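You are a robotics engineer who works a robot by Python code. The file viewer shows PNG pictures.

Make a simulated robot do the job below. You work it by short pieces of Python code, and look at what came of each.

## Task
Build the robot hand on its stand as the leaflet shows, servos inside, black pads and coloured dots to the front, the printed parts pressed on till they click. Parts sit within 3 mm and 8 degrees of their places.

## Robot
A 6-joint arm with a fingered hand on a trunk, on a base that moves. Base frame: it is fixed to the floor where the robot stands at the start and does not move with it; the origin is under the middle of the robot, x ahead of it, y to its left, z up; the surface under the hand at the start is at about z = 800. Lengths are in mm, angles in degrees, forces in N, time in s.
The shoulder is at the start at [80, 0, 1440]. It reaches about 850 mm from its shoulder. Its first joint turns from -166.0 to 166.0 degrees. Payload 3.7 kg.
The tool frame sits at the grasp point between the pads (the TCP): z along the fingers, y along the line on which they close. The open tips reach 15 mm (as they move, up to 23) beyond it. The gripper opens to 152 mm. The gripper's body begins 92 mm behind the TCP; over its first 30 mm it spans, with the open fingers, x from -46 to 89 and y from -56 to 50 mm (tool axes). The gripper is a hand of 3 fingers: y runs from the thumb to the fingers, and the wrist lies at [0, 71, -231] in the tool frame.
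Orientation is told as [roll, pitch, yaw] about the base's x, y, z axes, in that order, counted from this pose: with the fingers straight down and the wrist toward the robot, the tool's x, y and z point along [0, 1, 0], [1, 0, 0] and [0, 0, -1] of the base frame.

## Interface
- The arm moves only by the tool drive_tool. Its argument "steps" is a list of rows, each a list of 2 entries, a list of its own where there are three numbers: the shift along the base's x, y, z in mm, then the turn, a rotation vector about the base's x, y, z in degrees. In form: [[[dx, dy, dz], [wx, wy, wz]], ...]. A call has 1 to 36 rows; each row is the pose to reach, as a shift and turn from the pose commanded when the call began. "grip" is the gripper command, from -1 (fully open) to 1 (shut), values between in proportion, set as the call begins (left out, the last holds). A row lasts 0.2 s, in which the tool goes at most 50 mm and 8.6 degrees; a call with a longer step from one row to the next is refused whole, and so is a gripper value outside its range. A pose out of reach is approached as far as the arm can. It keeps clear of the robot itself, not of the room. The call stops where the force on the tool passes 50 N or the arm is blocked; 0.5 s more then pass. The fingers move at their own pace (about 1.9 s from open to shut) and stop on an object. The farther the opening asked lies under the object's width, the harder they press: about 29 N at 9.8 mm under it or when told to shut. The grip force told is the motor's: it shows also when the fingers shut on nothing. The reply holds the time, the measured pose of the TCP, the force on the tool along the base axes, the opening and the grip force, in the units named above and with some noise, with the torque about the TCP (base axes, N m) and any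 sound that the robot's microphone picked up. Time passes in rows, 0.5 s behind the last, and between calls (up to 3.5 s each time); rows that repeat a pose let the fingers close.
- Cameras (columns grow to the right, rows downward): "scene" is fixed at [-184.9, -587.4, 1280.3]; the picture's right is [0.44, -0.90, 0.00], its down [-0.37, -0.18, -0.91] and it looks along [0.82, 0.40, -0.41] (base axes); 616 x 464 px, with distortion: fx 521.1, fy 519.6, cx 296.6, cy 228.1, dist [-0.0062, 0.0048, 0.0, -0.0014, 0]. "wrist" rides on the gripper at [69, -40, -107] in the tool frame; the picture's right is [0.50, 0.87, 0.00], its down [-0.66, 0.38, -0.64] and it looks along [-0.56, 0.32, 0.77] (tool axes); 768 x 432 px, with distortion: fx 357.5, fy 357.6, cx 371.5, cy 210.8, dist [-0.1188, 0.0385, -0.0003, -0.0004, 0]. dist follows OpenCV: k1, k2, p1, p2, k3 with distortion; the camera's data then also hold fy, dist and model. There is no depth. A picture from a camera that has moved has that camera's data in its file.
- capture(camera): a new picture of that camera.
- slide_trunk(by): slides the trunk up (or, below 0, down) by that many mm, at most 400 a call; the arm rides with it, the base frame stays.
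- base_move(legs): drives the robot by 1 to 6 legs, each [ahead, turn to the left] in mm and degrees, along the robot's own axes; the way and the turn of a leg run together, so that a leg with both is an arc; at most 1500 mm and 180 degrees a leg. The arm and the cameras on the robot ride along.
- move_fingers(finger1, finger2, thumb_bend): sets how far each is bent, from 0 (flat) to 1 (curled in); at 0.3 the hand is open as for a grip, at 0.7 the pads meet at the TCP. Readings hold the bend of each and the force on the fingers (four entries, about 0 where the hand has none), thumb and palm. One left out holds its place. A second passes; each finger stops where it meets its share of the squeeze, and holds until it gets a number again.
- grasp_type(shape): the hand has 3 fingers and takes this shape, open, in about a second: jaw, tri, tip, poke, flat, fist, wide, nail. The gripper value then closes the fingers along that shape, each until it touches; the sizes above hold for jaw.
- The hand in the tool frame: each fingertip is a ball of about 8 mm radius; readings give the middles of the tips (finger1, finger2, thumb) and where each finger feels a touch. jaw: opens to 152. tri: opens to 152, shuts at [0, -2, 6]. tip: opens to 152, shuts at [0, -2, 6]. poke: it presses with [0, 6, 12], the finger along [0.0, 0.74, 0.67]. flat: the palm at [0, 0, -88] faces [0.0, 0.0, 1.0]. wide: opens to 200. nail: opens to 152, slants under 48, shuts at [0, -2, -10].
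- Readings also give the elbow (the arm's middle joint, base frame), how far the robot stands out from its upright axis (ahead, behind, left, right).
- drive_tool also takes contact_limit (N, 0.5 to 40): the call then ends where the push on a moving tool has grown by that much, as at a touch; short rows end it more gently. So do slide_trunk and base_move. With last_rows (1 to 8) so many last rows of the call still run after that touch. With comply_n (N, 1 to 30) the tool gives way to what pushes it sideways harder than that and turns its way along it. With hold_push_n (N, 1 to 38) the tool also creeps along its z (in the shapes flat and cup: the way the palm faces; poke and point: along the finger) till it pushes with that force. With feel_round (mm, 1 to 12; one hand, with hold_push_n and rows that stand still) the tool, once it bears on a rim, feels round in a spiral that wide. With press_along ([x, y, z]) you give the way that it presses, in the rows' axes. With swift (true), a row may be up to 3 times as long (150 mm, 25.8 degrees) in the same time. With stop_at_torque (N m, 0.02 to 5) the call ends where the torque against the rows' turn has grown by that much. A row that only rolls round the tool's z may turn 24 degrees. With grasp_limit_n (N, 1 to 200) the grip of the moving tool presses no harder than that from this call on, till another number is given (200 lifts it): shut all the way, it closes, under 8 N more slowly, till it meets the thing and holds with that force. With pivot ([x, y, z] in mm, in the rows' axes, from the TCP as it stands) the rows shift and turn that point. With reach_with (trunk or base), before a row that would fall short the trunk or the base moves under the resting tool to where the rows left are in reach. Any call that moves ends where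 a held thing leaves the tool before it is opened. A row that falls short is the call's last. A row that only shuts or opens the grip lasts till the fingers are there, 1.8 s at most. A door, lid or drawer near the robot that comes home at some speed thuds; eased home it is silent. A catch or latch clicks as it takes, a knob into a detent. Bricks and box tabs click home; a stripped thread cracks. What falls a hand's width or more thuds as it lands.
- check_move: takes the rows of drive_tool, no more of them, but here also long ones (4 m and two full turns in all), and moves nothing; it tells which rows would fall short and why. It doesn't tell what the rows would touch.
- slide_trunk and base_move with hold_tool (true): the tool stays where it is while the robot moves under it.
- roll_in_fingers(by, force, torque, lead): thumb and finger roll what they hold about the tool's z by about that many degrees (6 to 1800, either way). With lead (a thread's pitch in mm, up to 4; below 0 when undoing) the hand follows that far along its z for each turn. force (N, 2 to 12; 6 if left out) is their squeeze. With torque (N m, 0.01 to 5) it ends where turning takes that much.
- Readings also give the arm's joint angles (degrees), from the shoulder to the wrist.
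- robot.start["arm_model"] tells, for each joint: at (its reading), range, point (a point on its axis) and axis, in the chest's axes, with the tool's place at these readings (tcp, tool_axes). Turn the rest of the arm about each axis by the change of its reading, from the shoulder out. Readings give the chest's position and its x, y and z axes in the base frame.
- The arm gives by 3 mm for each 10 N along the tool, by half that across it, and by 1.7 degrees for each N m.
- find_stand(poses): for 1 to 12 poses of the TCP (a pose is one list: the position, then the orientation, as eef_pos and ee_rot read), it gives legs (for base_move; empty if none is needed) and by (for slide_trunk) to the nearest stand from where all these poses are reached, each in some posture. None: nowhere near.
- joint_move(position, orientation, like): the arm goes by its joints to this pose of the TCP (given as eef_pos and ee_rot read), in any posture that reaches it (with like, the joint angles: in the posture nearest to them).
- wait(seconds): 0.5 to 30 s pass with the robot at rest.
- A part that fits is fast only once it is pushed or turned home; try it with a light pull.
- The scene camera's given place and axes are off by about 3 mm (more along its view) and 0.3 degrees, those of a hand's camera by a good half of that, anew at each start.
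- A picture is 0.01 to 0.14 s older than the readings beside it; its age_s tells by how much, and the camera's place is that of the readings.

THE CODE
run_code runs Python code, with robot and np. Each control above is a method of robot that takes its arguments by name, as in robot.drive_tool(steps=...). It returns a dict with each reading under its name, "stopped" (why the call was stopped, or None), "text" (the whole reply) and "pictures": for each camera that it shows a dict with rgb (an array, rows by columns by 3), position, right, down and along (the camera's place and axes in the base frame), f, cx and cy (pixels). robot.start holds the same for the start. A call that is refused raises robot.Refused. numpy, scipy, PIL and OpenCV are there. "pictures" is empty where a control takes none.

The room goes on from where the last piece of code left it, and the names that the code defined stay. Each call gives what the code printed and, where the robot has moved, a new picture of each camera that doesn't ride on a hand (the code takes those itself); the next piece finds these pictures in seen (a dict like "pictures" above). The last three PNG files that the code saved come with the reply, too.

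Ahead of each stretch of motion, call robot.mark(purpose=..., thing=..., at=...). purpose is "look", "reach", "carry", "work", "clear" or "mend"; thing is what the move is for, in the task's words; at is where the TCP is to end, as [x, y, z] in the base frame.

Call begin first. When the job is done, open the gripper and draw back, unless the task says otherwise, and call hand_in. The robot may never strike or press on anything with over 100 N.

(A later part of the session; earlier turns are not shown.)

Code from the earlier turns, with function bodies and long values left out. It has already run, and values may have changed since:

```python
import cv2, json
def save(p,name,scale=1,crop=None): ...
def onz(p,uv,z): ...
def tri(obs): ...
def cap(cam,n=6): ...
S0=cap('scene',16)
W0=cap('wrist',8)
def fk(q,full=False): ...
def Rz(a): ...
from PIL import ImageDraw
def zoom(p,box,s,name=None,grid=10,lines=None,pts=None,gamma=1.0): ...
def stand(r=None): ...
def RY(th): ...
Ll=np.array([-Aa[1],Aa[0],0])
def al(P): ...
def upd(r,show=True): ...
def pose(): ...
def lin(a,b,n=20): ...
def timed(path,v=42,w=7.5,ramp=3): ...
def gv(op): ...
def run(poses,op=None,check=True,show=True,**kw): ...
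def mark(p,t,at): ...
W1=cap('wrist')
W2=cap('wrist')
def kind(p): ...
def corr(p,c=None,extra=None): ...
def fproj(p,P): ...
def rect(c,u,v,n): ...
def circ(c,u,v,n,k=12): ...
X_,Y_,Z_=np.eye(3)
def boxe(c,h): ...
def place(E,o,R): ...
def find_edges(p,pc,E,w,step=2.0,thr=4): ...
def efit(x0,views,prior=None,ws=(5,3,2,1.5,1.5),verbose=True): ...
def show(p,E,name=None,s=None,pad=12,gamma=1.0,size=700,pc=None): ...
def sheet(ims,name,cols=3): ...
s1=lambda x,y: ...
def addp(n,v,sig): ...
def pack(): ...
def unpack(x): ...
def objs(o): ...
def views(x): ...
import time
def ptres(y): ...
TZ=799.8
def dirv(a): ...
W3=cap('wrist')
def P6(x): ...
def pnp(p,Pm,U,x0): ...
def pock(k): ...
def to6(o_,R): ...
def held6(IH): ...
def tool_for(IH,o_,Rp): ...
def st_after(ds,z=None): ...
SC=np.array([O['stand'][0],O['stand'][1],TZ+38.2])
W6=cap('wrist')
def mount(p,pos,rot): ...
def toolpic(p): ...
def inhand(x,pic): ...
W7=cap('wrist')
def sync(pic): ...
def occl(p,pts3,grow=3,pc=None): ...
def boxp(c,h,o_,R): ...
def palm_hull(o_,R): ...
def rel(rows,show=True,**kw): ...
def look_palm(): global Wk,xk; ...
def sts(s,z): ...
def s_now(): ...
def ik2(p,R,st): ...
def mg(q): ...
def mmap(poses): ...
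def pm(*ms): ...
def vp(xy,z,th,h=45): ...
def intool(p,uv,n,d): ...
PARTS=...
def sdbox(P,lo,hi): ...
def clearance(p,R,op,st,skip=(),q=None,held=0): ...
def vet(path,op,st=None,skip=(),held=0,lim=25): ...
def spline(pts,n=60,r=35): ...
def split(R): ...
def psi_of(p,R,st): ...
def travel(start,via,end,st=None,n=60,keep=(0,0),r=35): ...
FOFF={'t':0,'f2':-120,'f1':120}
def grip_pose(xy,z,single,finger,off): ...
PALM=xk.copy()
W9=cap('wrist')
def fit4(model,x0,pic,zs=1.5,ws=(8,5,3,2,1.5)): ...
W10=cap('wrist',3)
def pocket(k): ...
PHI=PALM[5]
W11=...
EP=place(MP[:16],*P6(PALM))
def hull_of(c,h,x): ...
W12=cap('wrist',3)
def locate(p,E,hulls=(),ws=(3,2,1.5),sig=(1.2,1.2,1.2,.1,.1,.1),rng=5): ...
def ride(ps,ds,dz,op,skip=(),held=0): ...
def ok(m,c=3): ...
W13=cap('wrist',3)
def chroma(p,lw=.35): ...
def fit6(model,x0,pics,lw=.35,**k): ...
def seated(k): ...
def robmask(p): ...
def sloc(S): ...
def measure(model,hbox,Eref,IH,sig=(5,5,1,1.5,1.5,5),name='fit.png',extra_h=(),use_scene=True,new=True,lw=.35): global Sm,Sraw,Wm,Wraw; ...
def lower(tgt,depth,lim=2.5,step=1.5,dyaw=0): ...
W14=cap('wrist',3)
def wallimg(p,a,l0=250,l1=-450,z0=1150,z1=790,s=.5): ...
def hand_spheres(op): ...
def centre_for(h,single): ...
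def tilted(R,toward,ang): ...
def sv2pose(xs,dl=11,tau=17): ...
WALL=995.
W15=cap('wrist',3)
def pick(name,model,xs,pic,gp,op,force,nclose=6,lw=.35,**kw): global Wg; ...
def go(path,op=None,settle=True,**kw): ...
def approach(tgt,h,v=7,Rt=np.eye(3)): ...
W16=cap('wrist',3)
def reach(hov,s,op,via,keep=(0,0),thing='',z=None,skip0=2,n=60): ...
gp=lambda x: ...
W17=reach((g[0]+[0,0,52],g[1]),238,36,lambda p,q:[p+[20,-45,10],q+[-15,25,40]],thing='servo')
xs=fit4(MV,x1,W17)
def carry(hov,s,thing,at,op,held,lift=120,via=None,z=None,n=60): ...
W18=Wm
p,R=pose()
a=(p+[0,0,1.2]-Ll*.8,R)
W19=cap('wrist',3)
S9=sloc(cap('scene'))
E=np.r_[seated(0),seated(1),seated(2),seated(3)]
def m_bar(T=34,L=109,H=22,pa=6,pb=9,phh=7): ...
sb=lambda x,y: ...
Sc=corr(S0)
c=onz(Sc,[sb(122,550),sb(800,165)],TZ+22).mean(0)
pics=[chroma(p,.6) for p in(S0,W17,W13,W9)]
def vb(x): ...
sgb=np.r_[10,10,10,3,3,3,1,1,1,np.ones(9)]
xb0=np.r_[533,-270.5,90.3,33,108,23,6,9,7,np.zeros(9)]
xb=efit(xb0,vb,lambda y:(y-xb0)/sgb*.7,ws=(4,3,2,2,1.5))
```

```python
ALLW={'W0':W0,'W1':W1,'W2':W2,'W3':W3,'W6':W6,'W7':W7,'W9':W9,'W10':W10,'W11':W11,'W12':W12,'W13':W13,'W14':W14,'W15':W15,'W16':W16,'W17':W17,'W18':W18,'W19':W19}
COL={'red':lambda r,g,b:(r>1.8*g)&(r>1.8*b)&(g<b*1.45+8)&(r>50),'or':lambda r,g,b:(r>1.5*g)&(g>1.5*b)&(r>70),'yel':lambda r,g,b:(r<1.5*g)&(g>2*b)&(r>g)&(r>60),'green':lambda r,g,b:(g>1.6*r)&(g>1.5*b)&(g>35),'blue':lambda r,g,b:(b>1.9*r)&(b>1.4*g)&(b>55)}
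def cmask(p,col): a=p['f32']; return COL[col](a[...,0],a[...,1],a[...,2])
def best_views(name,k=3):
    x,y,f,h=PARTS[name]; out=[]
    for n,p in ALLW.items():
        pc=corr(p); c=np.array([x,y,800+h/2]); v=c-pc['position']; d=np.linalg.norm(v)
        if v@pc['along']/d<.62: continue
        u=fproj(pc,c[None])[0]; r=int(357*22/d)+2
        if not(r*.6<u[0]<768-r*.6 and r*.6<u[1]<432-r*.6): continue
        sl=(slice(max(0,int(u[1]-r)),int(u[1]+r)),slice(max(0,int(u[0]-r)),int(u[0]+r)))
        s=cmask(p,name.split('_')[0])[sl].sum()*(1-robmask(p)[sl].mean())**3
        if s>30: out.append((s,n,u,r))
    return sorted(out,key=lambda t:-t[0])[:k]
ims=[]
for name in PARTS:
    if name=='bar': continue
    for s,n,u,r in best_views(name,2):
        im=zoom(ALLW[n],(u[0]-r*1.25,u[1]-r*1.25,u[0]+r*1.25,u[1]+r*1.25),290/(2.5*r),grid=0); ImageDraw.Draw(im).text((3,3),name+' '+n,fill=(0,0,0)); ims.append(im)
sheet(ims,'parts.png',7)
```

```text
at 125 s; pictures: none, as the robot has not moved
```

View /workdir/runs/start0/parts.png

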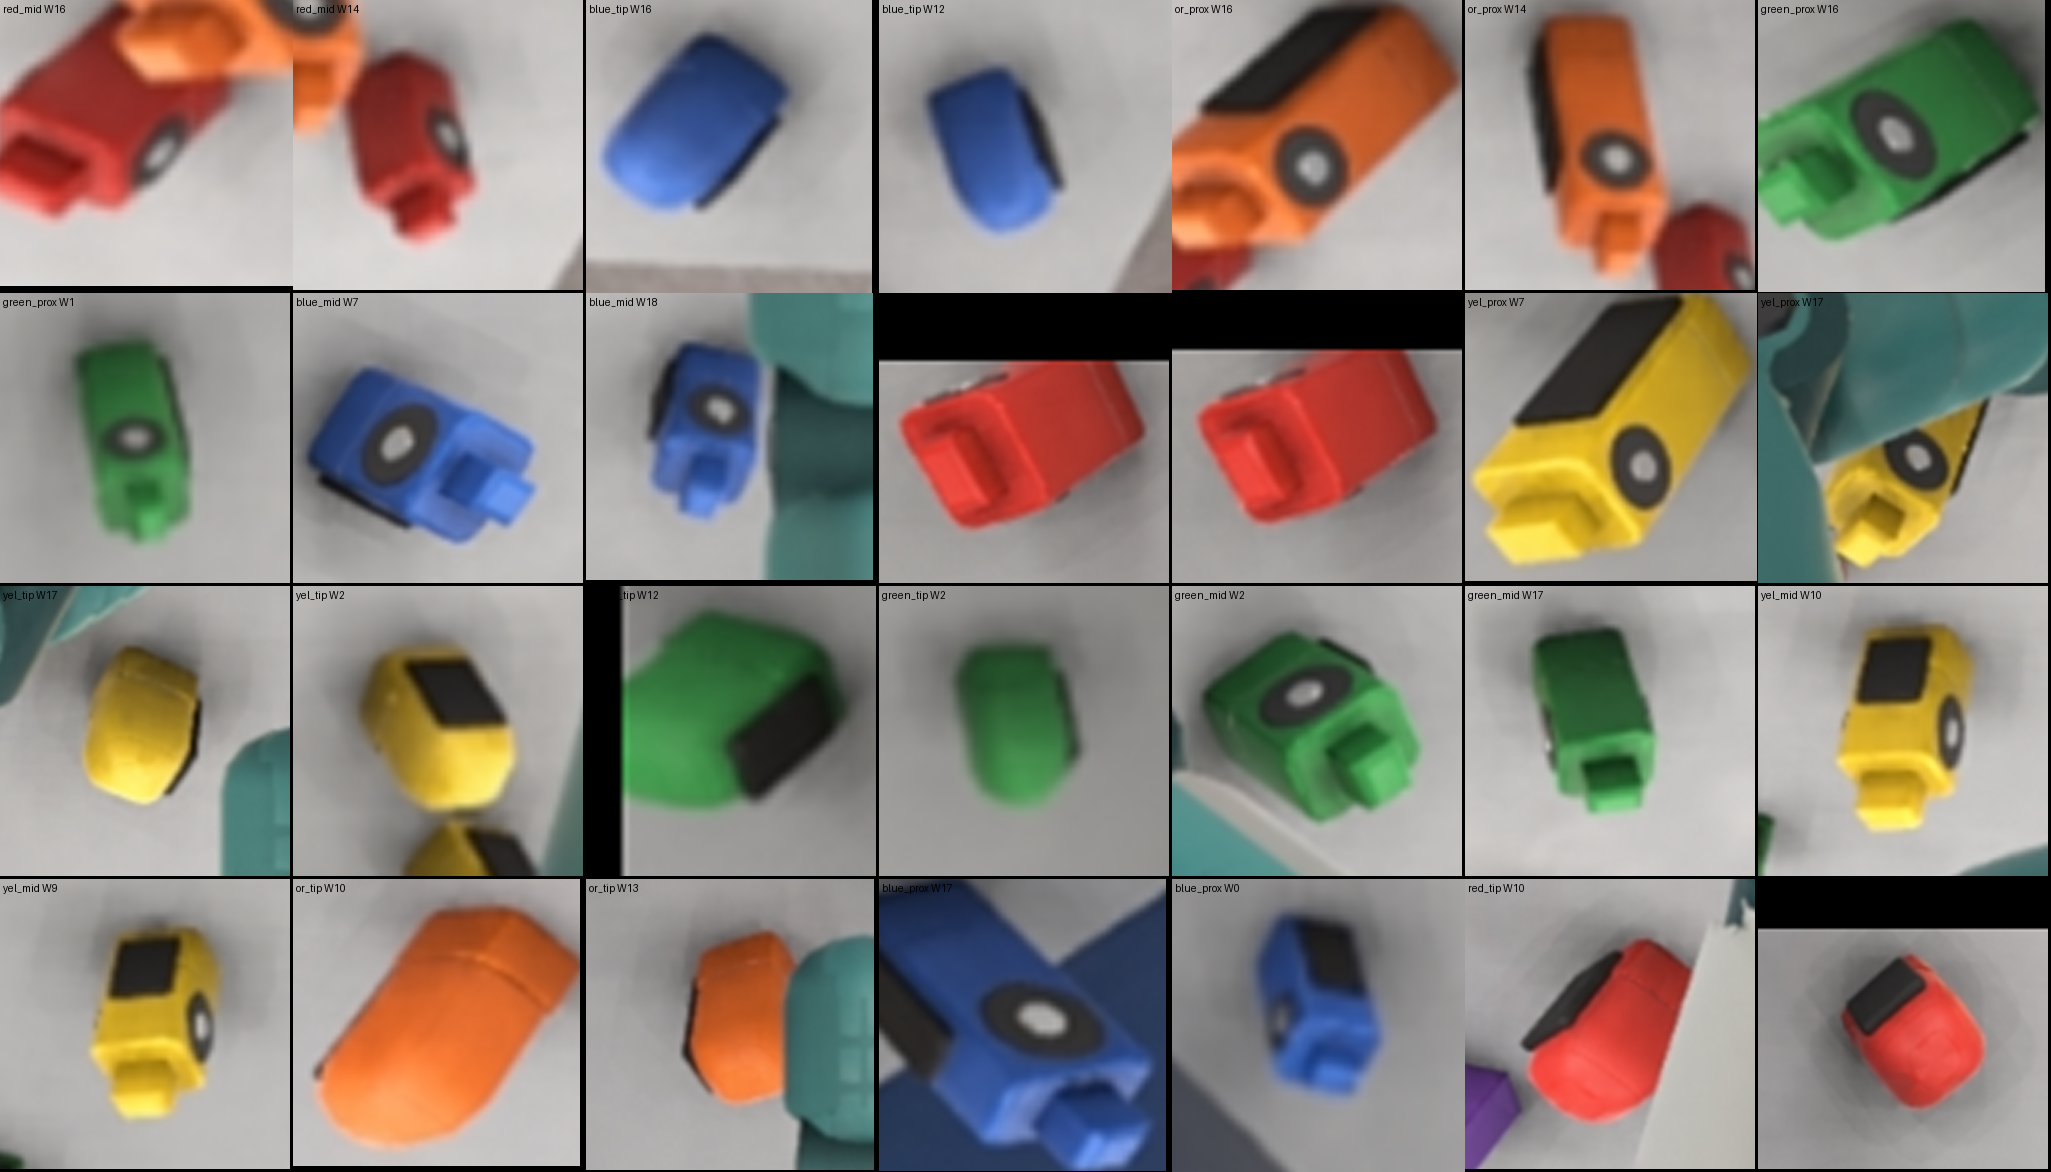

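View /workdir/runs/start0/fitb.png

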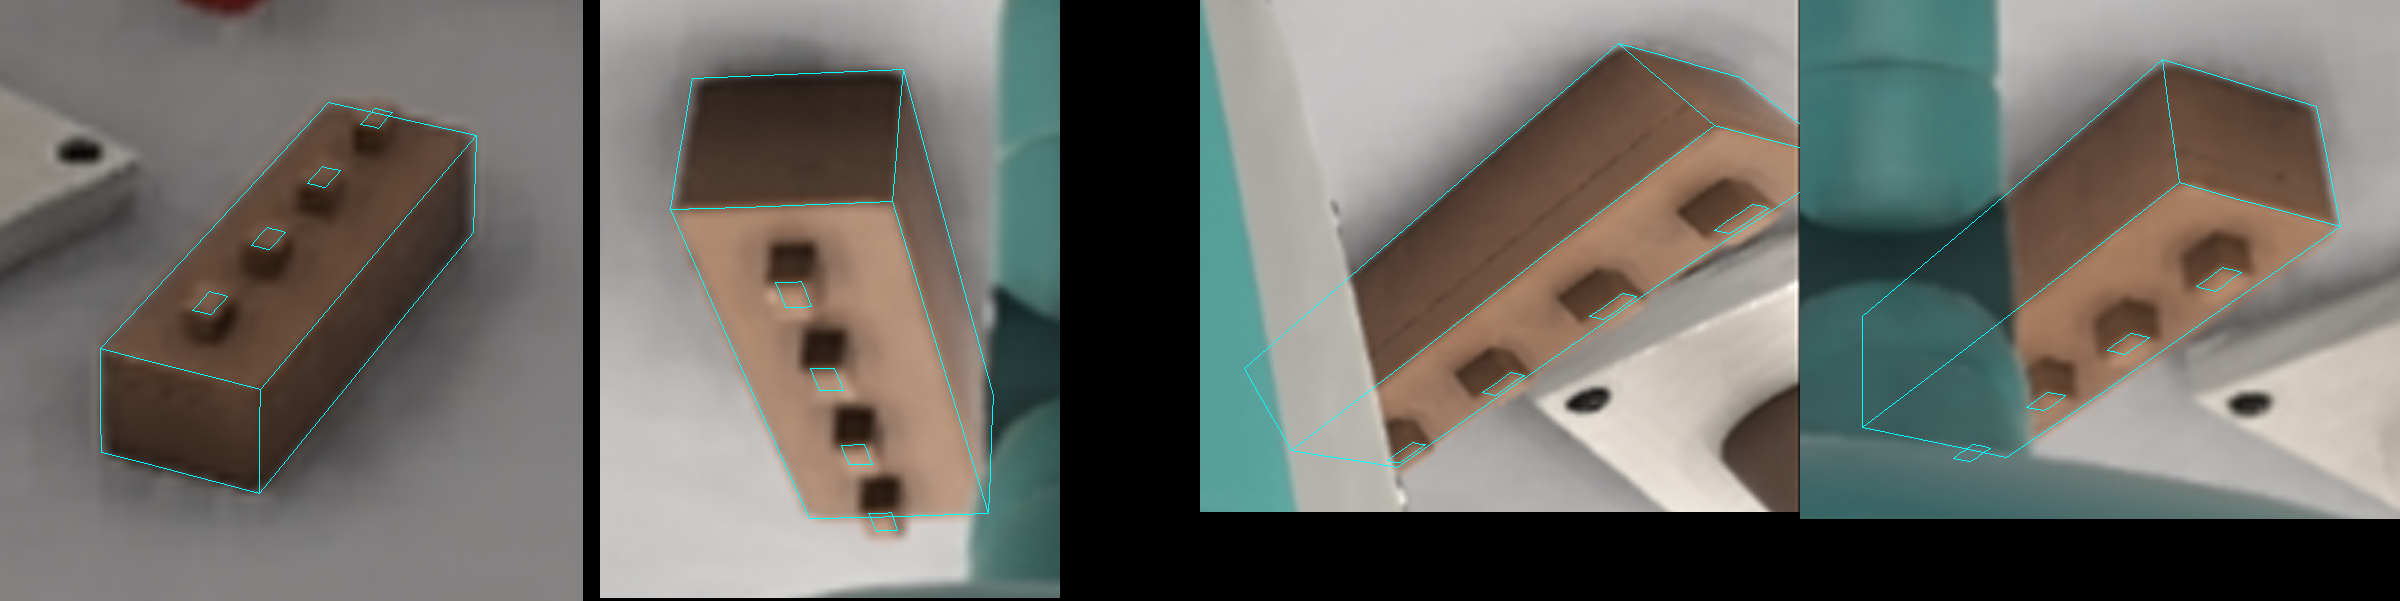

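```python
def prism(hx,hy,c,z0,z1,top=True,bot=True):
    V=np.array([(hx,hy-c),(hx-c,hy),(-hx+c,hy),(-hx,hy-c),(-hx,-hy+c),(-hx+c,-hy),(hx-c,-hy),(hx,-hy+c)]); E=[];N=[]
    for i in range(8):
        a=np.pi/4*(i+1); N.append(np.array([np.cos(a),np.sin(a),0]))
    for i in range(8):
        a,b=V[i],V[(i+1)%8]
        if i%2:
            if top: E.append((np.r_[a,z1],np.r_[b,z1],N[i],Z_))
            if bot: E.append((np.r_[a,z0],np.r_[b,z0],N[i],N[i]))
        E.append((np.r_[a,z0],np.r_[a,z1],N[i]*SIL,N[i-1]*SIL))
    return E
SIL=2.0   # edges with doubled normals count only where they are the outline
_fe=find_edges
def silh(E,pc):
    v=pc['position']-(E[:,0]+E[:,1])/2; s=np.linalg.norm(E[:,2],axis=1)>1.5; a=(v*E[:,2]).sum(1); b=(v*E[:,3]).sum(1)
    E=E.copy(); E[s&(a*b>0),2:]=0; E[s&(a*b<=0),2:]=(v/np.linalg.norm(v,axis=1,keepdims=True))[s&(a*b<=0)][:,None]; return E
def find_edges(p,pc,E,w,step=2.0,thr=4): return _fe(p,pc,silh(E,pc),w,step,thr)
_show=show
def show(p,E,name=None,pc=None,**k): pc=pc or corr(p); return _show(p,silh(E,pc),name,pc=pc,**k)
def m_link(H,hx=9,hy=9,c=1.5,px=1.2,pw=6,pz0=3,pz1=14,dz=8,dr=6.5,dy=.6,pa=3,pb=5,ph=7,dr2=2.5):
    E=prism(hx,hy,c,0,H)+rect([hx+px,0,(pz0+H-pz1)/2],Y_*pw,Z_*(H-pz1-pz0)/2,X_)
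    for s in(1,-1): E+=circ([0,s*(hy+dy),H-dz],X_*dr,Z_*dr,s*Y_,10)+circ([0,s*(hy+dy+.4),H-dz],X_*dr2,Z_*dr2,s*Y_,6)
    return E+rect([0,0,H+ph],X_*pa,Y_*pb,Z_)
def m_tip(H,hx=9,hy=9,c=1.5,px=1.2,pw=6,pz0=4,pz1=8):
    return prism(hx,hy,c,0,H-10,top=False)+rect([hx+px,0,(pz0+H-pz1)/2],Y_*pw,Z_*(H-pz1-pz0)/2,X_)
def pts_of(name,H):
    h=np.array([[sx*9,sy*9,z] for sx in(1,-1) for sy in(1,-1) for z in(0,H-(8 if 'tip' in name else 0))]); return h
def render(pc,name,x,box,s=2):
    """body and black masks"""
    H=x[3]; R=Rz(x[2]); o_=np.array([x[0],x[1],TZ]); sh=(int((box[3]-box[1])*s),int((box[2]-box[0])*s)); body=np.zeros(sh,np.uint8); blk=np.zeros(sh,np.uint8)
    U=lambda P:(((fproj(pc,np.array(P,float)@R.T+o_)-box[:2]+.5)*s-.5)*16).round().astype(np.int32)
    fill=lambda m,P:cv2.fillConvexPoly(m,cv2.convexHull(U(P)),255,cv2.LINE_AA,4)
    tip='tip' in name; o8=[(9,7.5),(7.5,9),(-7.5,9),(-9,7.5),(-9,-7.5),(-7.5,-9),(7.5,-9),(9,-7.5)]
    P=[(a,b,z) for a,b in o8 for z in(0,H-(8 if tip else 0))]
    if tip: P+=[(a*k,b*k,z) for a,b in o8 for k,z in((.75,H-3),(.35,H))]
    fill(body,P)
    if not tip: fill(body,[(a*3,b*5,z) for a in(1,-1) for b in(1,-1) for z in(H,H+7)])
    v=R.T@(pc['position']-o_); t=np.arange(10)*np.pi/5
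    if v[0]>8: fill(blk,[(a,b*6,z) for a in(9,10.2) for b in(1,-1) for z in((4,H-8) if tip else (3,H-14))])
    if not tip and abs(v[1])>9: fill(blk,[(6.5*np.cos(a),np.sign(v[1])*9.5,H-8+6.5*np.sin(a)) for a in t])
    f=lambda m:cv2.resize(m,(sh[1]//s,sh[0]//s),interpolation=cv2.INTER_AREA)/255.
    return f(body),f(blk)
from scipy.optimize import minimize
def coarse(name,pics,x0,dphi=(-30,-15,0,15,30)):
    col=name.split('_')[0]; D=[]
    for p in pics:
        pc=corr(p); c=np.array([x0[0],x0[1],TZ+x0[3]/2]); u=fproj(pc,c[None])[0]; r=int(p['f']*38/np.linalg.norm(c-pc['position'])*1.2)+2; H,W=p['rgb'].shape[:2]
        box=np.array([max(0,int(u[0]-r)),max(0,int(u[1]-r)),min(W,int(u[0]+r)),min(H,int(u[1]+r))]); sl=(slice(box[1],box[3]),slice(box[0],box[2])); a=p['f32'][sl]
        cm=cmask(p,col)[sl]; bk=(a.max(2)<(45 if kind(p)=='scene' else 85))&~cm&(a.max(2)-a.min(2)<18); D.append((pc,box,cm*1.,bk*1.,1.-robmask(p)[sl]))
    def cost(x):
        s=0
        for pc,box,cm,bk,wv in D:
            b,k=render(pc,name,x,box); s+=((np.abs(b*(1-k)-cm)+1.5*np.abs(k-bk))*wv).sum()/(np.sum(cm)+20)
        return s
    rs=[minimize(cost,np.r_[x0[:2],x0[2]+d,x0[3]],method='Nelder-Mead',options=dict(initial_simplex=np.r_[x0[:2],x0[2]+d,x0[3]]+np.r_[np.zeros((1,4)),np.diag([4,4,8,3])],maxfev=160,xatol=.2,fatol=.002)) for d in dphi]
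    return min(rs,key=lambda r:r.fun).x
LK={};ims=[]
for name in list(PARTS):
    if name=='bar': continue
    x,y,f,h=PARTS[name]; pics=[S0]+[ALLW[n] for s,n,u,r in best_views(name,3)]
    xx=coarse(name,pics,np.array([x,y,f,h-(0 if 'tip' in name else 7)]),(-15,15)); LK[name]=xx; print(name,xx,al(np.r_[xx[:2],0])[:2])
    E=place(m_tip(xx[3]) if 'tip' in name else m_link(xx[3]),[xx[0],xx[1],TZ],Rz(xx[2]))
    ims+=[show(p,E,size=280,pad=4) for p in pics[:2]]
    PARTS[name]=(xx[0],xx[1],xx[2],xx[3]+(0 if 'tip' in name else 7))
sheet(ims,'parts2.png',7)
```

```text
red_mid [542.  259.6  99.1  21.5] [423.5 426.3]
blue_tip [500.9 176.9 185.3  25.1] [412.5 334.6]
or_prox [556.7 178.4 -11.7  39.2] [464.6 354.8]
green_prox [616.2  54.8 182.6  37.1] [562.1 258.3]
blue_mid [453.6   7.8  19.1  23.8] [424.7 159.5]
red_prox [ 666.4 -194.2    3.4   38.4] [692.9  40.6]
yel_prox [ 719.8 -245.4  219.3   43.9] [760.4  10.3]
yel_tip [ 711.8 -298.3  242.5   25.5] [770.6 -42.3]
green_tip [ 917.5 -130.   133.8   25. ] [907.9 185.3]
green_mid [ 623.2 -407.3  192.1   24.4] [ 723.7 -174.7]
yel_mid [ 519.3 -399.4  209.1   23.7] [ 623.2 -202.1]
or_tip [ 567.1 -542.5  -78.3   28.6] [ 716.2 -320.9]
blue_prox [ 604.  -619.4  104.5   33.6] [ 776.8 -380.9]
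red_tip [ 431.4 -512.6 -118.1   27.3] [ 578.3 -338.2]
at 125 s; pictures: none, as the robot has not moved
```

View /workdir/runs/start0/parts2.png

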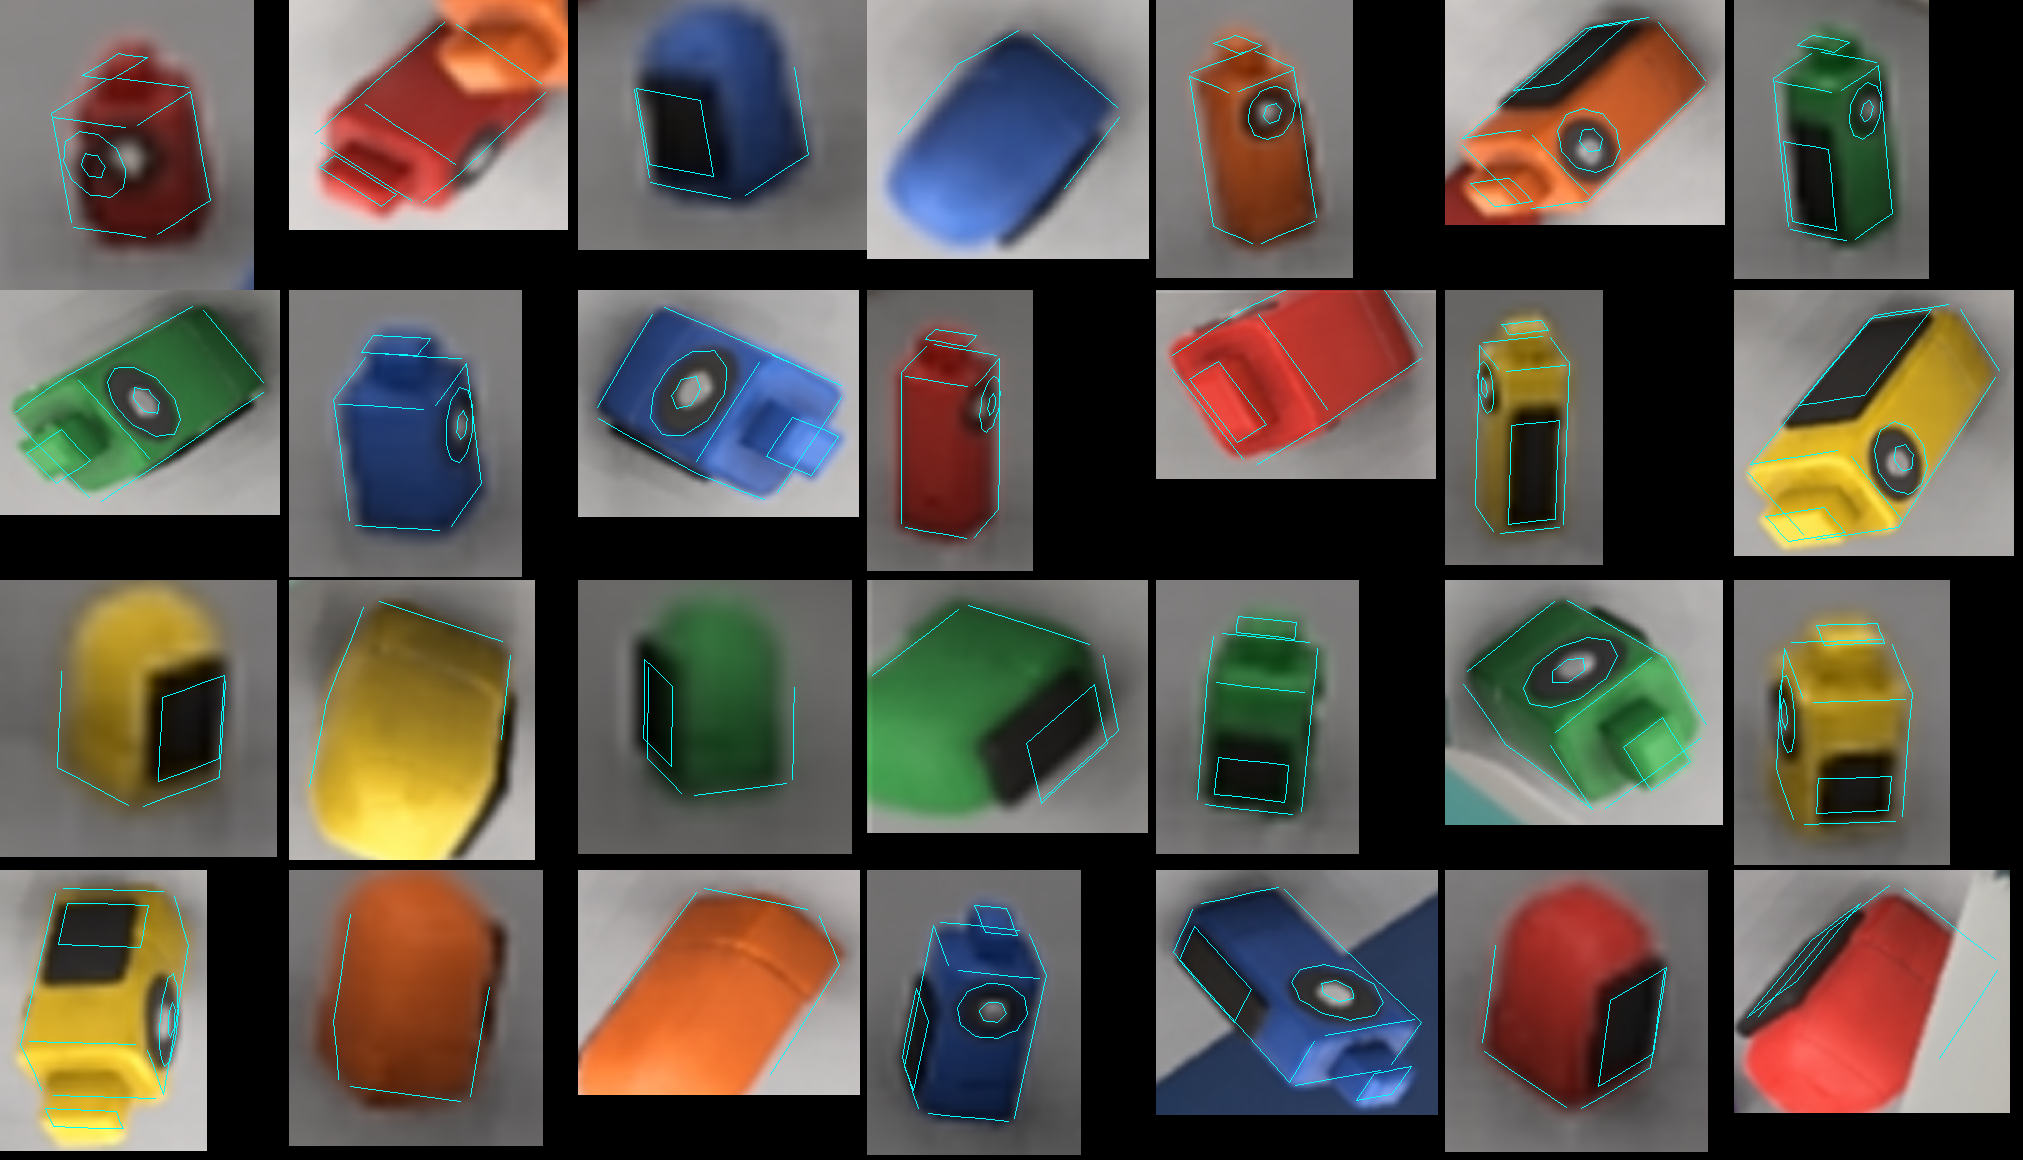

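```python
LK['red_mid']=np.array([540,256.5,112,23.5]);PARTS['red_mid']=(540,256.5,112,31)
COLY={'or':-77.5,'red':-40.5,'yel':-13.5,'green':13.5,'blue':40.5}
def colxy(c): o_,R=P6(PALM); return (o_+R@[0,COLY[c],63])[:2]
BASEZ={}
for c in COLY:
    z=886 if c=='or' else 926.5
    for lv in('prox','mid','tip'):
        n=c+'_'+lv
        if n in LK: BASEZ[n]=z; z+=LK[n][3]
def zg(n): return 18 if 'tip' in n else LK[n][3]-1
SG=np.arange(-50,376,25); ZG=[1479,1430,1383,1330]
from functools import lru_cache
@lru_cache(None)
def feas(x,y,z,th,h):
    M=np.full((len(ZG),len(SG)),-99.);PS=np.zeros_like(M)
    for i,zz in enumerate(ZG):
        for j,s in enumerate(SG):
            st=sts(s,zz); m=99
            for zt in(z,z+h):
                q=ik2(np.array([x,y,zt]),RY(th),st); m=min(m,mg(q))
                if m<0: break
            M[i,j]=m; PS[i,j]=psi_of(np.array([x,y,z]),RY(th),st)[0]
    return M,PS
SIDE={'A':90,'B':-90,'F':0,'K':180}
def options(n,sides):
    out=[]
    for sd in sides:
        for f in('t','f1','f2'):
            tp=(160+SIDE[sd]+FOFF[f]+180)%360-180
            if abs(tp)>125: continue
            tk=(LK[n][2]+SIDE[sd]+FOFF[f]+180)%360-180
            A=feas(round(LK[n][0]),round(LK[n][1]),round(800+zg(n)),round(tk),45); xy=colxy(n.split('_')[0]); B=feas(round(xy[0]),round(xy[1]),round(BASEZ[n]+zg(n)),tp,32)
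            if A[0].max()>=6 and B[0].max()>=6: out.append((sd,f,tk,tp,A,B))
    return out
t=time.time(); OPT={}
for n in LK:
    OPT[n]=options(n,'B' if n[:2]=='or' else 'ABFK'); print(n,[(o_[0],o_[1],round(o_[2]),o_[3],int(o_[4][0].max()),int(o_[5][0].max())) for o_ in OPT[n]])
print(time.time()-t)
```

```text
red_mid [('A', 'f1', -38, 10, 24, 12), ('B', 't', 22, 70, 37, 15), ('F', 'f2', -8, 40, 39, 29), ('K', 't', -68, -20, 7, 12)]
blue_tip [('A', 'f1', 35, 10, 23, 20), ('B', 't', 95, 70, 34, 7), ('B', 'f2', -25, -50, 36, 25), ('F', 'f1', -55, -80, 23, 19), ('F', 'f2', 65, 40, 38, 22)]
or_prox [('B', 'f2', 138, -50, 29, 39)]
green_prox [('A', 't', -87, -110, 12, 10), ('A', 'f1', 33, 10, 24, 20), ('B', 't', 93, 70, 32, 15), ('B', 'f2', -27, -50, 38, 31), ('F', 'f1', -57, -80, 29, 24), ('F', 'f2', 63, 40, 39, 30)]
blue_mid [('A', 't', 109, -110, 16, 8), ('B', 't', -71, 70, 30, 10), ('F', 'f1', 139, -80, 6, 22), ('F', 'f2', -101, 40, 15, 25)]
red_prox [('A', 't', 93, -110, 14, 9), ('B', 't', -87, 70, 29, 19), ('F', 'f2', -117, 40, 14, 33), ('K', 'f1', -57, 100, 39, 6)]
yel_prox [('A', 't', -51, -110, 35, 8), ('A', 'f1', 69, 10, 24, 16), ('B', 'f2', 9, -50, 30, 34), ('F', 'f2', 99, 40, 8, 30), ('K', 't', 39, -20, 36, 9)]
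yel_tip [('A', 'f1', 92, 10, 11, 14), ('B', 'f2', 32, -50, 37, 28), ('F', 'f1', 2, -80, 29, 16), ('K', 't', 62, -20, 25, 8)]
green_tip [('A', 'f1', -16, 10, 25, 17), ('B', 't', 44, 70, 38, 9), ('B', 'f2', -76, -50, 21, 28), ('F', 'f2', 14, 40, 10, 23)]
green_mid [('A', 't', -78, -110, 39, 6), ('A', 'f1', 42, 10, 24, 18), ('B', 'f2', -18, -50, 29, 29), ('F', 'f1', -48, -80, 8, 21), ('F', 'f2', 72, 40, 11, 26)]
yel_mid [('A', 'f1', 59, 10, 13, 15), ('B', 'f2', -1, -50, 41, 32), ('F', 'f1', -31, -80, 20, 18), ('K', 't', 29, -20, 29, 8)]
or_tip [('B', 't', -168, 70, 20, 26)]
blue_prox [('A', 't', -166, -110, 18, 12), ('A', 'f1', -46, 10, 31, 23), ('B', 't', 14, 70, 21, 14), ('B', 'f2', -106, -50, 39, 28), ('F', 'f1', -136, -80, 33, 26), ('F', 'f2', -16, 40, 37, 28)]
red_tip [('B', 't', 152, 70, 8, 13), ('B', 'f2', 32, -50, 15, 29), ('F', 'f1', 2, -80, 31, 16)]
49.28336954116821
at 125 s; pictures: none, as the robot has not moved
```

```python
def pick_clear(n,tk,M):
    out=np.full(M.shape,-99.)
    for i,j in zip(*np.where(M>=6)):
        st=sts(SG[j],ZG[i]); p=np.r_[LK[n][:2],800+zg(n)]; c=99
        for dz in(0,45):
            q=ik2(p+[0,0,dz],RY(tk),st); cl=clearance(p+[0,0,dz],RY(tk),36,st,(n,'built'),q); cl.pop('table'); c=min(c,min(cl.values()))
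        out[i,j]=c
    return out
PC={(n,k):pick_clear(n,o_[2],o_[4][0]) for n in OPT for k,o_ in enumerate(OPT[n])}
print({(n,OPT[n][k][0],OPT[n][k][1]):int(v.max()) for (n,k),v in PC.items() if v.max()<20})
si,zi=np.meshgrid(SG,ZG); si=si.ravel();zi=zi.ravel()
dS=np.abs(si[:,None]-si[None]);dZ=np.abs(zi[:,None]-zi[None]); MOVE=(dS>0)*(2.5+dS/200)+(dZ>0)*(2.5+dZ/150)
COLS=['red','yel','green','blue']
def step(c0,ps0,M,PS,okm=None):
    good=(M>=6) if okm is None else okm
    T=c0[:,None]+MOVE+np.maximum(np.abs(ps0[:,None]-PS.ravel()[None])-60,0)/35+np.where(good,np.maximum(0,14-M)*.15,1e6).ravel()[None]
    return T.min(0),T.argmin(0)
def plan(todo,placed,cost0,ps0):
    layer={(frozenset(),None):(cost0,ps0,[[] for _ in si])}
    for _ in range(len(todo)):
        nxt={}
        for (done,_k),(c0,p0,hist) in layer.items():
            left=[n for n in todo if n not in done]; lv=[l for l in('prox','mid','tip') if any(n.endswith(l) for n in left)][0]
            row=[COLS.index(c) for c in COLS if c+'_'+lv in done or c+'_'+lv in placed]
            for n in left:
                if not n.endswith(lv): continue
                c=n.split('_')[0]
                if c=='or': sides='B'
                elif not row: sides='ABFK'
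                elif COLS.index(c)==max(row)+1: sides='A'
                elif COLS.index(c)==min(row)-1: sides='B'
                else: continue
                for k,(sd,f,tk,tp,A,B) in enumerate(OPT[n]):
                    if sd not in sides: continue
                    pen=0
                    if lv!='prox' and c!='or' and sd in'AB':
                        j=COLS.index(c)+(1 if sd=='A' else -1)
                        if 0<=j<4 and BASEZ[COLS[j]+'_'+lv]>BASEZ[n]+2: pen=15
                    c1,a1=step(c0,p0,*A,okm=(A[0]>=6)&(PC[n,k]>=10)); c2,a2=step(c1,A[1].ravel(),*B); c2=c2+pen
                    h=[hist[a1[a2[m]]]+[(n,sd,f,round(tk),tp,(int(si[a2[m]]),int(zi[a2[m]])),(int(si[m]),int(zi[m])))] for m in range(len(si))]
                    key=(done|{n},tp)
                    if key in nxt:
                        oc,op_,oh=nxt[key]; b=c2<oc; nxt[key]=(np.where(b,c2,oc),np.where(b,B[1].ravel(),op_),[x if bb else y for x,y,bb in zip(h,oh,b)])
                    else: nxt[key]=(c2,B[1].ravel(),h)
        layer=nxt
    c,p_,h=min(layer.values(),key=lambda v:v[0].min()); return c.min(),h[c.argmin()]
for lab,ps in(('bar at +40',50),('bar at -20',345)):
    c0=np.where((si==100)&(zi==1383),0,1e6); c,h=plan(list(LK),[],c0,np.full(len(si),ps)); print(lab,round(c,1)); [print('  ',x) for x in h]
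```

```text
{('red_mid', 'B', 't'): 13, ('red_mid', 'K', 't'): 13, ('blue_tip', 'A', 'f1'): 4, ('blue_tip', 'B', 't'): 1, ('blue_tip', 'B', 'f2'): 1, ('blue_tip', 'F', 'f1'): 19, ('blue_tip', 'F', 'f2'): 19, ('or_prox', 'B', 'f2'): 18, ('red_prox', 'A', 't'): 14, ('red_prox', 'K', 'f1'): 13, ('yel_prox', 'B', 'f2'): 8, ('yel_prox', 'F', 'f2'): 15, ('yel_prox', 'K', 't'): 12, ('yel_tip', 'A', 'f1'): -10, ('yel_tip', 'B', 'f2'): 17, ('yel_tip', 'F', 'f1'): 12, ('yel_tip', 'K', 't'): -4, ('green_tip', 'A', 'f1'): -56, ('green_tip', 'B', 't'): -21, ('green_tip', 'B', 'f2'): -38, ('green_tip', 'F', 'f2'): -45, ('or_tip', 'B', 't'): 18, ('blue_prox', 'A', 'f1'): -4, ('blue_prox', 'F', 'f2'): 10}
bar at +40 1000101.4
   ('yel_prox', 'A', 'f1', 69, 10, (100, 1330), (100, 1430))
   ('green_prox', 'A', 'f1', 33, 10, (100, 1430), (100, 1430))
   ('or_prox', 'B', 'f2', 138, -50, (100, 1430), (100, 1430))
   ('blue_prox', 'A', 't', -166, -110, (375, 1430), (-50, 1479))
   ('red_prox', 'B', 't', -87, 70, (200, 1479), (200, 1479))
   ('green_mid', 'A', 'f1', 42, 10, (200, 1479), (100, 1479))
   ('yel_mid', 'B', 'f2', -1, -50, (100, 1479), (100, 1479))
   ('red_mid', 'B', 't', 22, 70, (100, 1479), (-50, 1479))
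   ('blue_mid', 'A', 't', 109, -110, (-50, 1479), (-50, 1479))
   ('blue_tip', 'F', 'f1', -55, -80, (75, 1479), (75, 1479))
   ('green_tip', 'B', 'f2', -76, -50, (75, 1479), (75, 1479))
   ('or_tip', 'B', 't', -168, 70, (350, 1479), (200, 1479))
   ('yel_tip', 'B', 'f2', 32, -50, (200, 1479), (200, 1479))
   ('red_tip', 'B', 't', 152, 70, (275, 1479), (-50, 1479))
bar at -20 1000102.8
   ('red_prox', 'F', 'f2', -117, 40, (100, 1383), (100, 1383))
   ('yel_prox', 'A', 'f1', 69, 10, (100, 1330), (100, 1430))
   ('green_prox', 'A', 'f1', 33, 10, (100, 1430), (100, 1430))
   ('or_prox', 'B', 'f2', 138, -50, (100, 1430), (100, 1430))
   ('blue_prox', 'A', 't', -166, -110, (375, 1430), (-50, 1479))
   ('red_mid', 'F', 'f2', -8, 40, (150, 1479), (150, 1479))
   ('yel_mid', 'A', 'f1', 59, 10, (150, 1479), (150, 1479))
   ('green_mid', 'A', 'f1', 42, 10, (225, 1479), (-50, 1479))
   ('blue_mid', 'A', 't', 109, -110, (-50, 1479), (-50, 1479))
   ('blue_tip', 'F', 'f1', -55, -80, (75, 1479), (75, 1479))
   ('green_tip', 'B', 'f2', -76, -50, (75, 1479), (75, 1479))
   ('or_tip', 'B', 't', -168, 70, (350, 1479), (200, 1479))
   ('yel_tip', 'B', 'f2', 32, -50, (200, 1479), (200, 1479))
   ('red_tip', 'B', 't', 152, 70, (275, 1479), (-50, 1479))
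at 125 s; pictures: none, as the robot has not moved
```

```python
print('apex',[al(onz(corr(S0),(283,178),z)) for z in(930,950,970)],'foot',al(onz(corr(S0),(290.5,212),802)))
print('top corner',*tri([(corr(S0),(307,109.6)),(corr(W1),(176,285))]))
Xc=tri([(corr(S0),(307,109.6)),(corr(W1),(176,285))])[0]; print(al(Xc))
def seg2(P,A,B):
    A,B=np.array(A,float),np.array(B,float); t=np.clip(((P-A)@(B-A))/((B-A)@(B-A)),0,1); return np.linalg.norm(P-A-t[:,None]*(B-A),axis=1)
def sd_leaf(T):
    az=T[:,[0,2]]; dl=np.maximum(0,np.maximum(146-T[:,1],T[:,1]-570))
    d1=np.hypot(seg2(az,(651,800),(801,1066)),dl)-3
    d2=np.hypot(np.minimum(seg2(az,(760,990),(822,800)),seg2(az,(651,800),(842,800))),dl)-2
    return np.minimum(d1,d2)
BOX=[([-18,-55,800],[18,55,920]),([-12,-89,860],[12,-55,894])]
def clearance(p,R,op,st,skip=(),q=None,held=0):
    S=hand_spheres(op)
    if held: S=np.r_[S,[[0,0,held-11,13]]]
    P=S[:,:3]@R.T+p; Rr=S[:,3]
    if q is not None:
        J=fk(q,True)[2]@Rz(st[2]).T+[st[0],st[1],st[3]]
        P=np.r_[P,np.linspace(J[2],J[4],11),np.linspace(J[1],J[2],5)]; Rr=np.r_[Rr,[60,55,50,45,42,42,42,42,42,45,50],[60]*5]
    T=al(P); out={'table':(T[:,2]-800-Rr).min(),'wall':(WALL-T[:,0]-Rr).min(),'cab':(sdbox(T,[535,-1200,0],[1000,-485,970])-Rr).min(),'posts':(sdbox(T,[600,-1200,0],[1000,-620,1150])-Rr).min(),'leaf':(sd_leaf(T)-Rr).min()}
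    if 'built' not in skip:
        L=(P-[*PALM[:2],0])@Rz(PHI); out['built']=min((sdbox(L,*b)-Rr).min() for b in BOX)
    for k,(x,y,f,h) in PARTS.items():
        if k in skip: continue
        L=(P-[x,y,800])@Rz(f); hh=(17,55) if k=='bar' else (10,10); out[k]=(sdbox(L,[-hh[0],-hh[1],0],[hh[0],hh[1],h])-Rr).min()
    return out
n='green_tip'; xy=colxy('green')
for tk in(44,74):
    res=[]
    for tau in(0,5,10,15):
        for tw in((0,) if tau==0 else(-50,-20,10,40,70)):
            R=tilted(RY(tk),tw,tau); p=np.r_[LK[n][:2],812]-R@[0,0,6]; Rp=Rz(160-LK[n][2])@R; pp=np.r_[xy,BASEZ[n]+12]-Rp@[0,0,6]
            mp=max(min(mg(ik2(pp+[0,0,h],Rp,sts(s,1479))) for h in(0,32)) for s in(-100,-50,0,50))
            for s in(275,325,375):
                for z in(1383,1430,1479):
                    st=sts(s,z); qs=[ik2(p+[0,0,h],R,st) for h in(0,40)]; m=min(mg(q) for q in qs)
                    if m<6: continue
                    c=[clearance(p+[0,0,h],R,32,st,(n,'built'),q) for h,q in zip((0,40),qs)]
                    res.append((round(min(min(x['wall'],x['leaf']) for x in c)),round(min(x['wall'] for x in c)),round(min(x['leaf'] for x in c)),tau,tw,s,z,round(m),round(mp)))
    res.sort(reverse=True); print(tk); seen_=set()
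    for x in res:
        if x[3:5] not in seen_ and len(seen_)<8: seen_.add(x[3:5]); print('  ',x)
```

```text
apex [array([730.8, 150.5, 930. ]), array([690.4, 106.8, 950. ]), array([650.1,  63.1, 970. ])] foot [826.3 229.2 802. ]
top corner [ 757.4 -151.6 1073. ] [array([0.7, 0.5]), array([1.6, 2.9])]
[ 764.4  111.3 1073. ]
44
   (4, 8, 4, 15, 10, 375, 1479, 28, 18)
   (-2, -2, 6, 10, 10, 375, 1479, 31, 17)
   (-5, -5, 24, 15, 40, 375, 1479, 26, 11)
   (-10, -10, 26, 10, 40, 375, 1479, 26, 17)
   (-11, 1, -11, 10, -20, 375, 1479, 31, 18)
   (-11, -11, 1, 5, -20, 375, 1383, 32, 17)
   (-12, -12, 9, 5, 10, 375, 1430, 32, 17)
   (-12, -12, -7, 5, -50, 375, 1383, 33, 17)
74
   (22, 22, 27, 15, 10, 375, 1479, 25, 5)
   (12, 12, 28, 10, 10, 375, 1479, 20, 6)
   (11, 15, 11, 10, -20, 375, 1383, 34, 5)
   (10, 10, 32, 15, 40, 375, 1479, 12, -4)
   (4, 4, 35, 10, 40, 375, 1479, 10, -4)
   (4, 4, 21, 5, -20, 375, 1479, 13, 6)
   (3, 26, 3, 15, -20, 375, 1430, 31, 5)
   (2, 2, 29, 5, 10, 375, 1479, 11, -4)
at 125 s; pictures: none, as the robot has not moved
```

```python
LV=['prox','mid','tip']
def pick_clear(n,tk,M):
    out=np.full(M.shape,-99.); gone=[k for k in LK if LV.index(k.split('_')[1])<LV.index(n.split('_')[1])]
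    for i,j in zip(*np.where(M>=6)):
        if SG[j]>350: continue
        st=sts(SG[j],ZG[i]); p=np.r_[LK[n][:2],800+zg(n)]; c=99
        for dz in(0,45):
            q=ik2(p+[0,0,dz],RY(tk),st); cl=clearance(p+[0,0,dz],RY(tk),36,st,(n,'built','bar',*gone),q); cl.pop('table'); c=min(c,min(cl.values()))
        out[i,j]=c
    return out
sh=(len(ZG),len(SG)); A=np.full(sh,-99.);A[0,list(SG).index(350)]=20; B=np.full(sh,-99.);B[0,0]=14
OPT['green_tip']=[('K','f1',74,100,(A,np.full(sh,70.)),(B,np.full(sh,110.)))]
PC={(n,k):pick_clear(n,o_[2],o_[4][0]) for n in OPT for k,o_ in enumerate(OPT[n])}; PC['green_tip',0]=A
print({(n,OPT[n][k][0],OPT[n][k][1]):int(v.max()) for (n,k),v in PC.items() if v.max()<20})
for lab,ps in(('bar at +40',50),('bar at -20',345)):
    c0=np.where((si==100)&(zi==1383),0,1e6); c,h=plan(list(LK),[],c0,np.full(len(si),ps)); print(lab,round(c,1)); [print('  ',x) for x in h]
```

```text
{('red_prox', 'A', 't'): 12, ('red_prox', 'K', 'f1'): 14, ('yel_prox', 'B', 'f2'): 10, ('yel_prox', 'F', 'f2'): 17, ('yel_prox', 'K', 't'): 13, ('blue_prox', 'A', 'f1'): -4, ('blue_prox', 'F', 'f2'): 10}
bar at +40 90.9
   ('blue_prox', 'F', 'f2', -16, 40, (250, 1383), (0, 1383))
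   ('green_prox', 'B', 't', 93, 70, (0, 1383), (0, 1479))
   ('yel_prox', 'B', 'f2', 9, -50, (150, 1479), (150, 1479))
   ('red_prox', 'B', 't', -87, 70, (150, 1479), (150, 1479))
   ('or_prox', 'B', 'f2', 138, -50, (150, 1479), (150, 1479))
   ('red_mid', 'F', 'f2', -8, 40, (150, 1479), (150, 1479))
   ('yel_mid', 'A', 'f1', 59, 10, (150, 1479), (150, 1479))
   ('green_mid', 'A', 'f1', 42, 10, (225, 1479), (-50, 1479))
   ('blue_mid', 'A', 't', 109, -110, (-50, 1479), (-50, 1479))
   ('or_tip', 'B', 't', -168, 70, (350, 1479), (175, 1479))
   ('green_tip', 'K', 'f1', 74, 100, (350, 1479), (-50, 1479))
   ('yel_tip', 'B', 'f2', 32, -50, (200, 1479), (200, 1479))
   ('red_tip', 'B', 't', 152, 70, (275, 1479), (-50, 1479))
   ('blue_tip', 'A', 'f1', 35, 10, (-50, 1479), (-50, 1479))
bar at -20 93.5
   ('blue_prox', 'B', 'f2', -106, -50, (250, 1383), (150, 1479))
   ('green_prox', 'B', 'f2', -27, -50, (150, 1479), (150, 1479))
   ('yel_prox', 'B', 'f2', 9, -50, (150, 1479), (150, 1479))
   ('red_prox', 'B', 't', -87, 70, (150, 1479), (150, 1479))
   ('or_prox', 'B', 'f2', 138, -50, (150, 1479), (150, 1479))
   ('red_mid', 'F', 'f2', -8, 40, (150, 1479), (150, 1479))
   ('yel_mid', 'A', 'f1', 59, 10, (150, 1479), (150, 1479))
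   ('green_mid', 'A', 'f1', 42, 10, (225, 1479), (-50, 1479))
   ('blue_mid', 'A', 't', 109, -110, (-50, 1479), (-50, 1479))
   ('or_tip', 'B', 't', -168, 70, (350, 1479), (175, 1479))
   ('green_tip', 'K', 'f1', 74, 100, (350, 1479), (-50, 1479))
   ('yel_tip', 'B', 'f2', 32, -50, (200, 1479), (200, 1479))
   ('red_tip', 'B', 't', 152, 70, (275, 1479), (-50, 1479))
   ('blue_tip', 'A', 'f1', 35, 10, (-50, 1479), (-50, 1479))
at 125 s; pictures: none, as the robot has not moved
```

```python
MB=m_bar(33.4,108.4,23.2,6,10,7)
def gpb(x):
    R=tilted(RY(x[5]-120+2),x[5],4.5)
    return np.r_[x[:2],x[2]+13.5]-dirv(x[5])*(16.7+8+3.5-16)-R@[0,0,6],R
xbar=np.r_[xb[:2],TZ,0,0,xb[2]]; g=gpb(xbar); print(ik2(*g,stand()),ik2(g[0]+[0,0,50],g[1],stand()))
W20=reach((g[0]+[0,0,52],g[1]),None,48,lambda p,q:[p*[1,1,1]+[0,-70,-5],q+[0,0,35]],thing='knuckle bar')
r=upd(robot.move_fingers(finger2=0.48)); print(r['fingertips'],r['bend'])
W20=cap('wrist',3); save(W20,'w.png',2)
xs=fit6(MB[:12],xbar,[W20],sig=(10,10,1.5,.05,.05,20),ws=(8,5,3,2,1.5),lw=.6); print(xs); show(W20,place(MB,*P6(xs)),'fit.png',size=1000)
```

```text
[ 13.    1.7  98.    9.4 -62.8 171.2] [ 13.    2.8 107.7   8.8 -73.4 173.1]
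turn -32 lean 0
vet: joint margin -1, largest joint step 1, {}
Traceback (most recent call last):
  File "code69", line 7, in <module>
    W20=reach((g[0]+[0,0,52],g[1]),None,48,lambda p,q:[p*[1,1,1]+[0,-70,-5],q+[0,0,35]],thing='knuckle bar')
  File "code56", line 5, in reach
    path=travel((p,R),via(p,pre[0]),pre,keep=keep,n=n,r=45); ok(vet(path[skip0:],op))
                                                             ~~^^^^^^^^^^^^^^^^^^^^^^
  File "code39", line 30, in ok
    if not(m[0]>2 and m[1]>c and m[2]<15): raise RuntimeError('path not clear %s'%(m,))
                                           ^^^^^^^^^^^^^^^^^^^^^^^^^^^^^^^^^^^^^^^^^^^^
RuntimeError: path not clear (np.float64(-1.1480579854137432), np.float64(25.649494511076185), np.float64(0.645373126269476))
at 125 s; pictures: none, as the robot has not moved
```

```python
def gpb(x):
    R=tilted(RY(x[5]-120+8),x[5],5.5)
    return np.r_[x[:2],x[2]+13.5]-dirv(x[5]+8)*(16.7+8+6.5-16)-R@[0,0,6],R
g=gpb(xbar); print(ik2(*g,stand()),ik2(g[0]+[0,0,50],g[1],stand()))
W20=reach((g[0]+[0,0,52],g[1]),None,48,lambda p,q:[p*[1,1,1]+[0,-70,-5],q+[0,0,35]],thing='knuckle bar')
r=upd(robot.move_fingers(finger2=0.47)); print(r['fingertips'],r['bend'])
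W20=cap('wrist',3); save(W20,'w.png',2)
xs=fit6(MB[:12],xbar,[W20],sig=(10,10,1.5,.05,.05,20),ws=(8,5,3,2,1.5),lw=.6); print(xs); show(W20,place(MB,*P6(xs)),'fit.png',size=1000)
```

```text
[ 15.1   3.   96.4  15.7 -64.3 162.7] [ 15.1   4.  106.1  14.6 -74.7 165.7]
turn -26 lean 0
vet: joint margin 6, largest joint step 1, {}
t 127.0 pos [534.7, -287.7, 871.6] rot [-5.3, -2.4, 158.0] F [0.5, 0.1, 0.0] T [0.02, -0.01, 0.02] w 48.6 gf 0.1 ff [0.1, 0.0, 0.0, 0.1, 0.0, 0.0] stop None
   >> ["joints allow a turn about the tool's z of: [0.0, -80.0]"]
t 128.3 pos [534.8, -287.8, 871.9] rot [-5.3, -2.3, 158.0] F [-0.5, 0.3, -0.5] T [0.01, -0.01, -0.02] w 40.9 gf 0.0 ff [0.1, 0.0, 0.1, 0.0, 0.1, 0.0] stop None
   >> ['mean force: [-0.26, -0.08, -0.12]']
[[27.5, 15.4, 6.2], [-38.7, 22.1, 7.1], [0.1, -32.9, 5.8]] [0.58, 0.51, 0.57]
fit [(77, 0.11)]
[ 535.  -270.9  800.1    0.    -0.    90.3]
at 128 s; pictures: scene, w.png, fit.png
```

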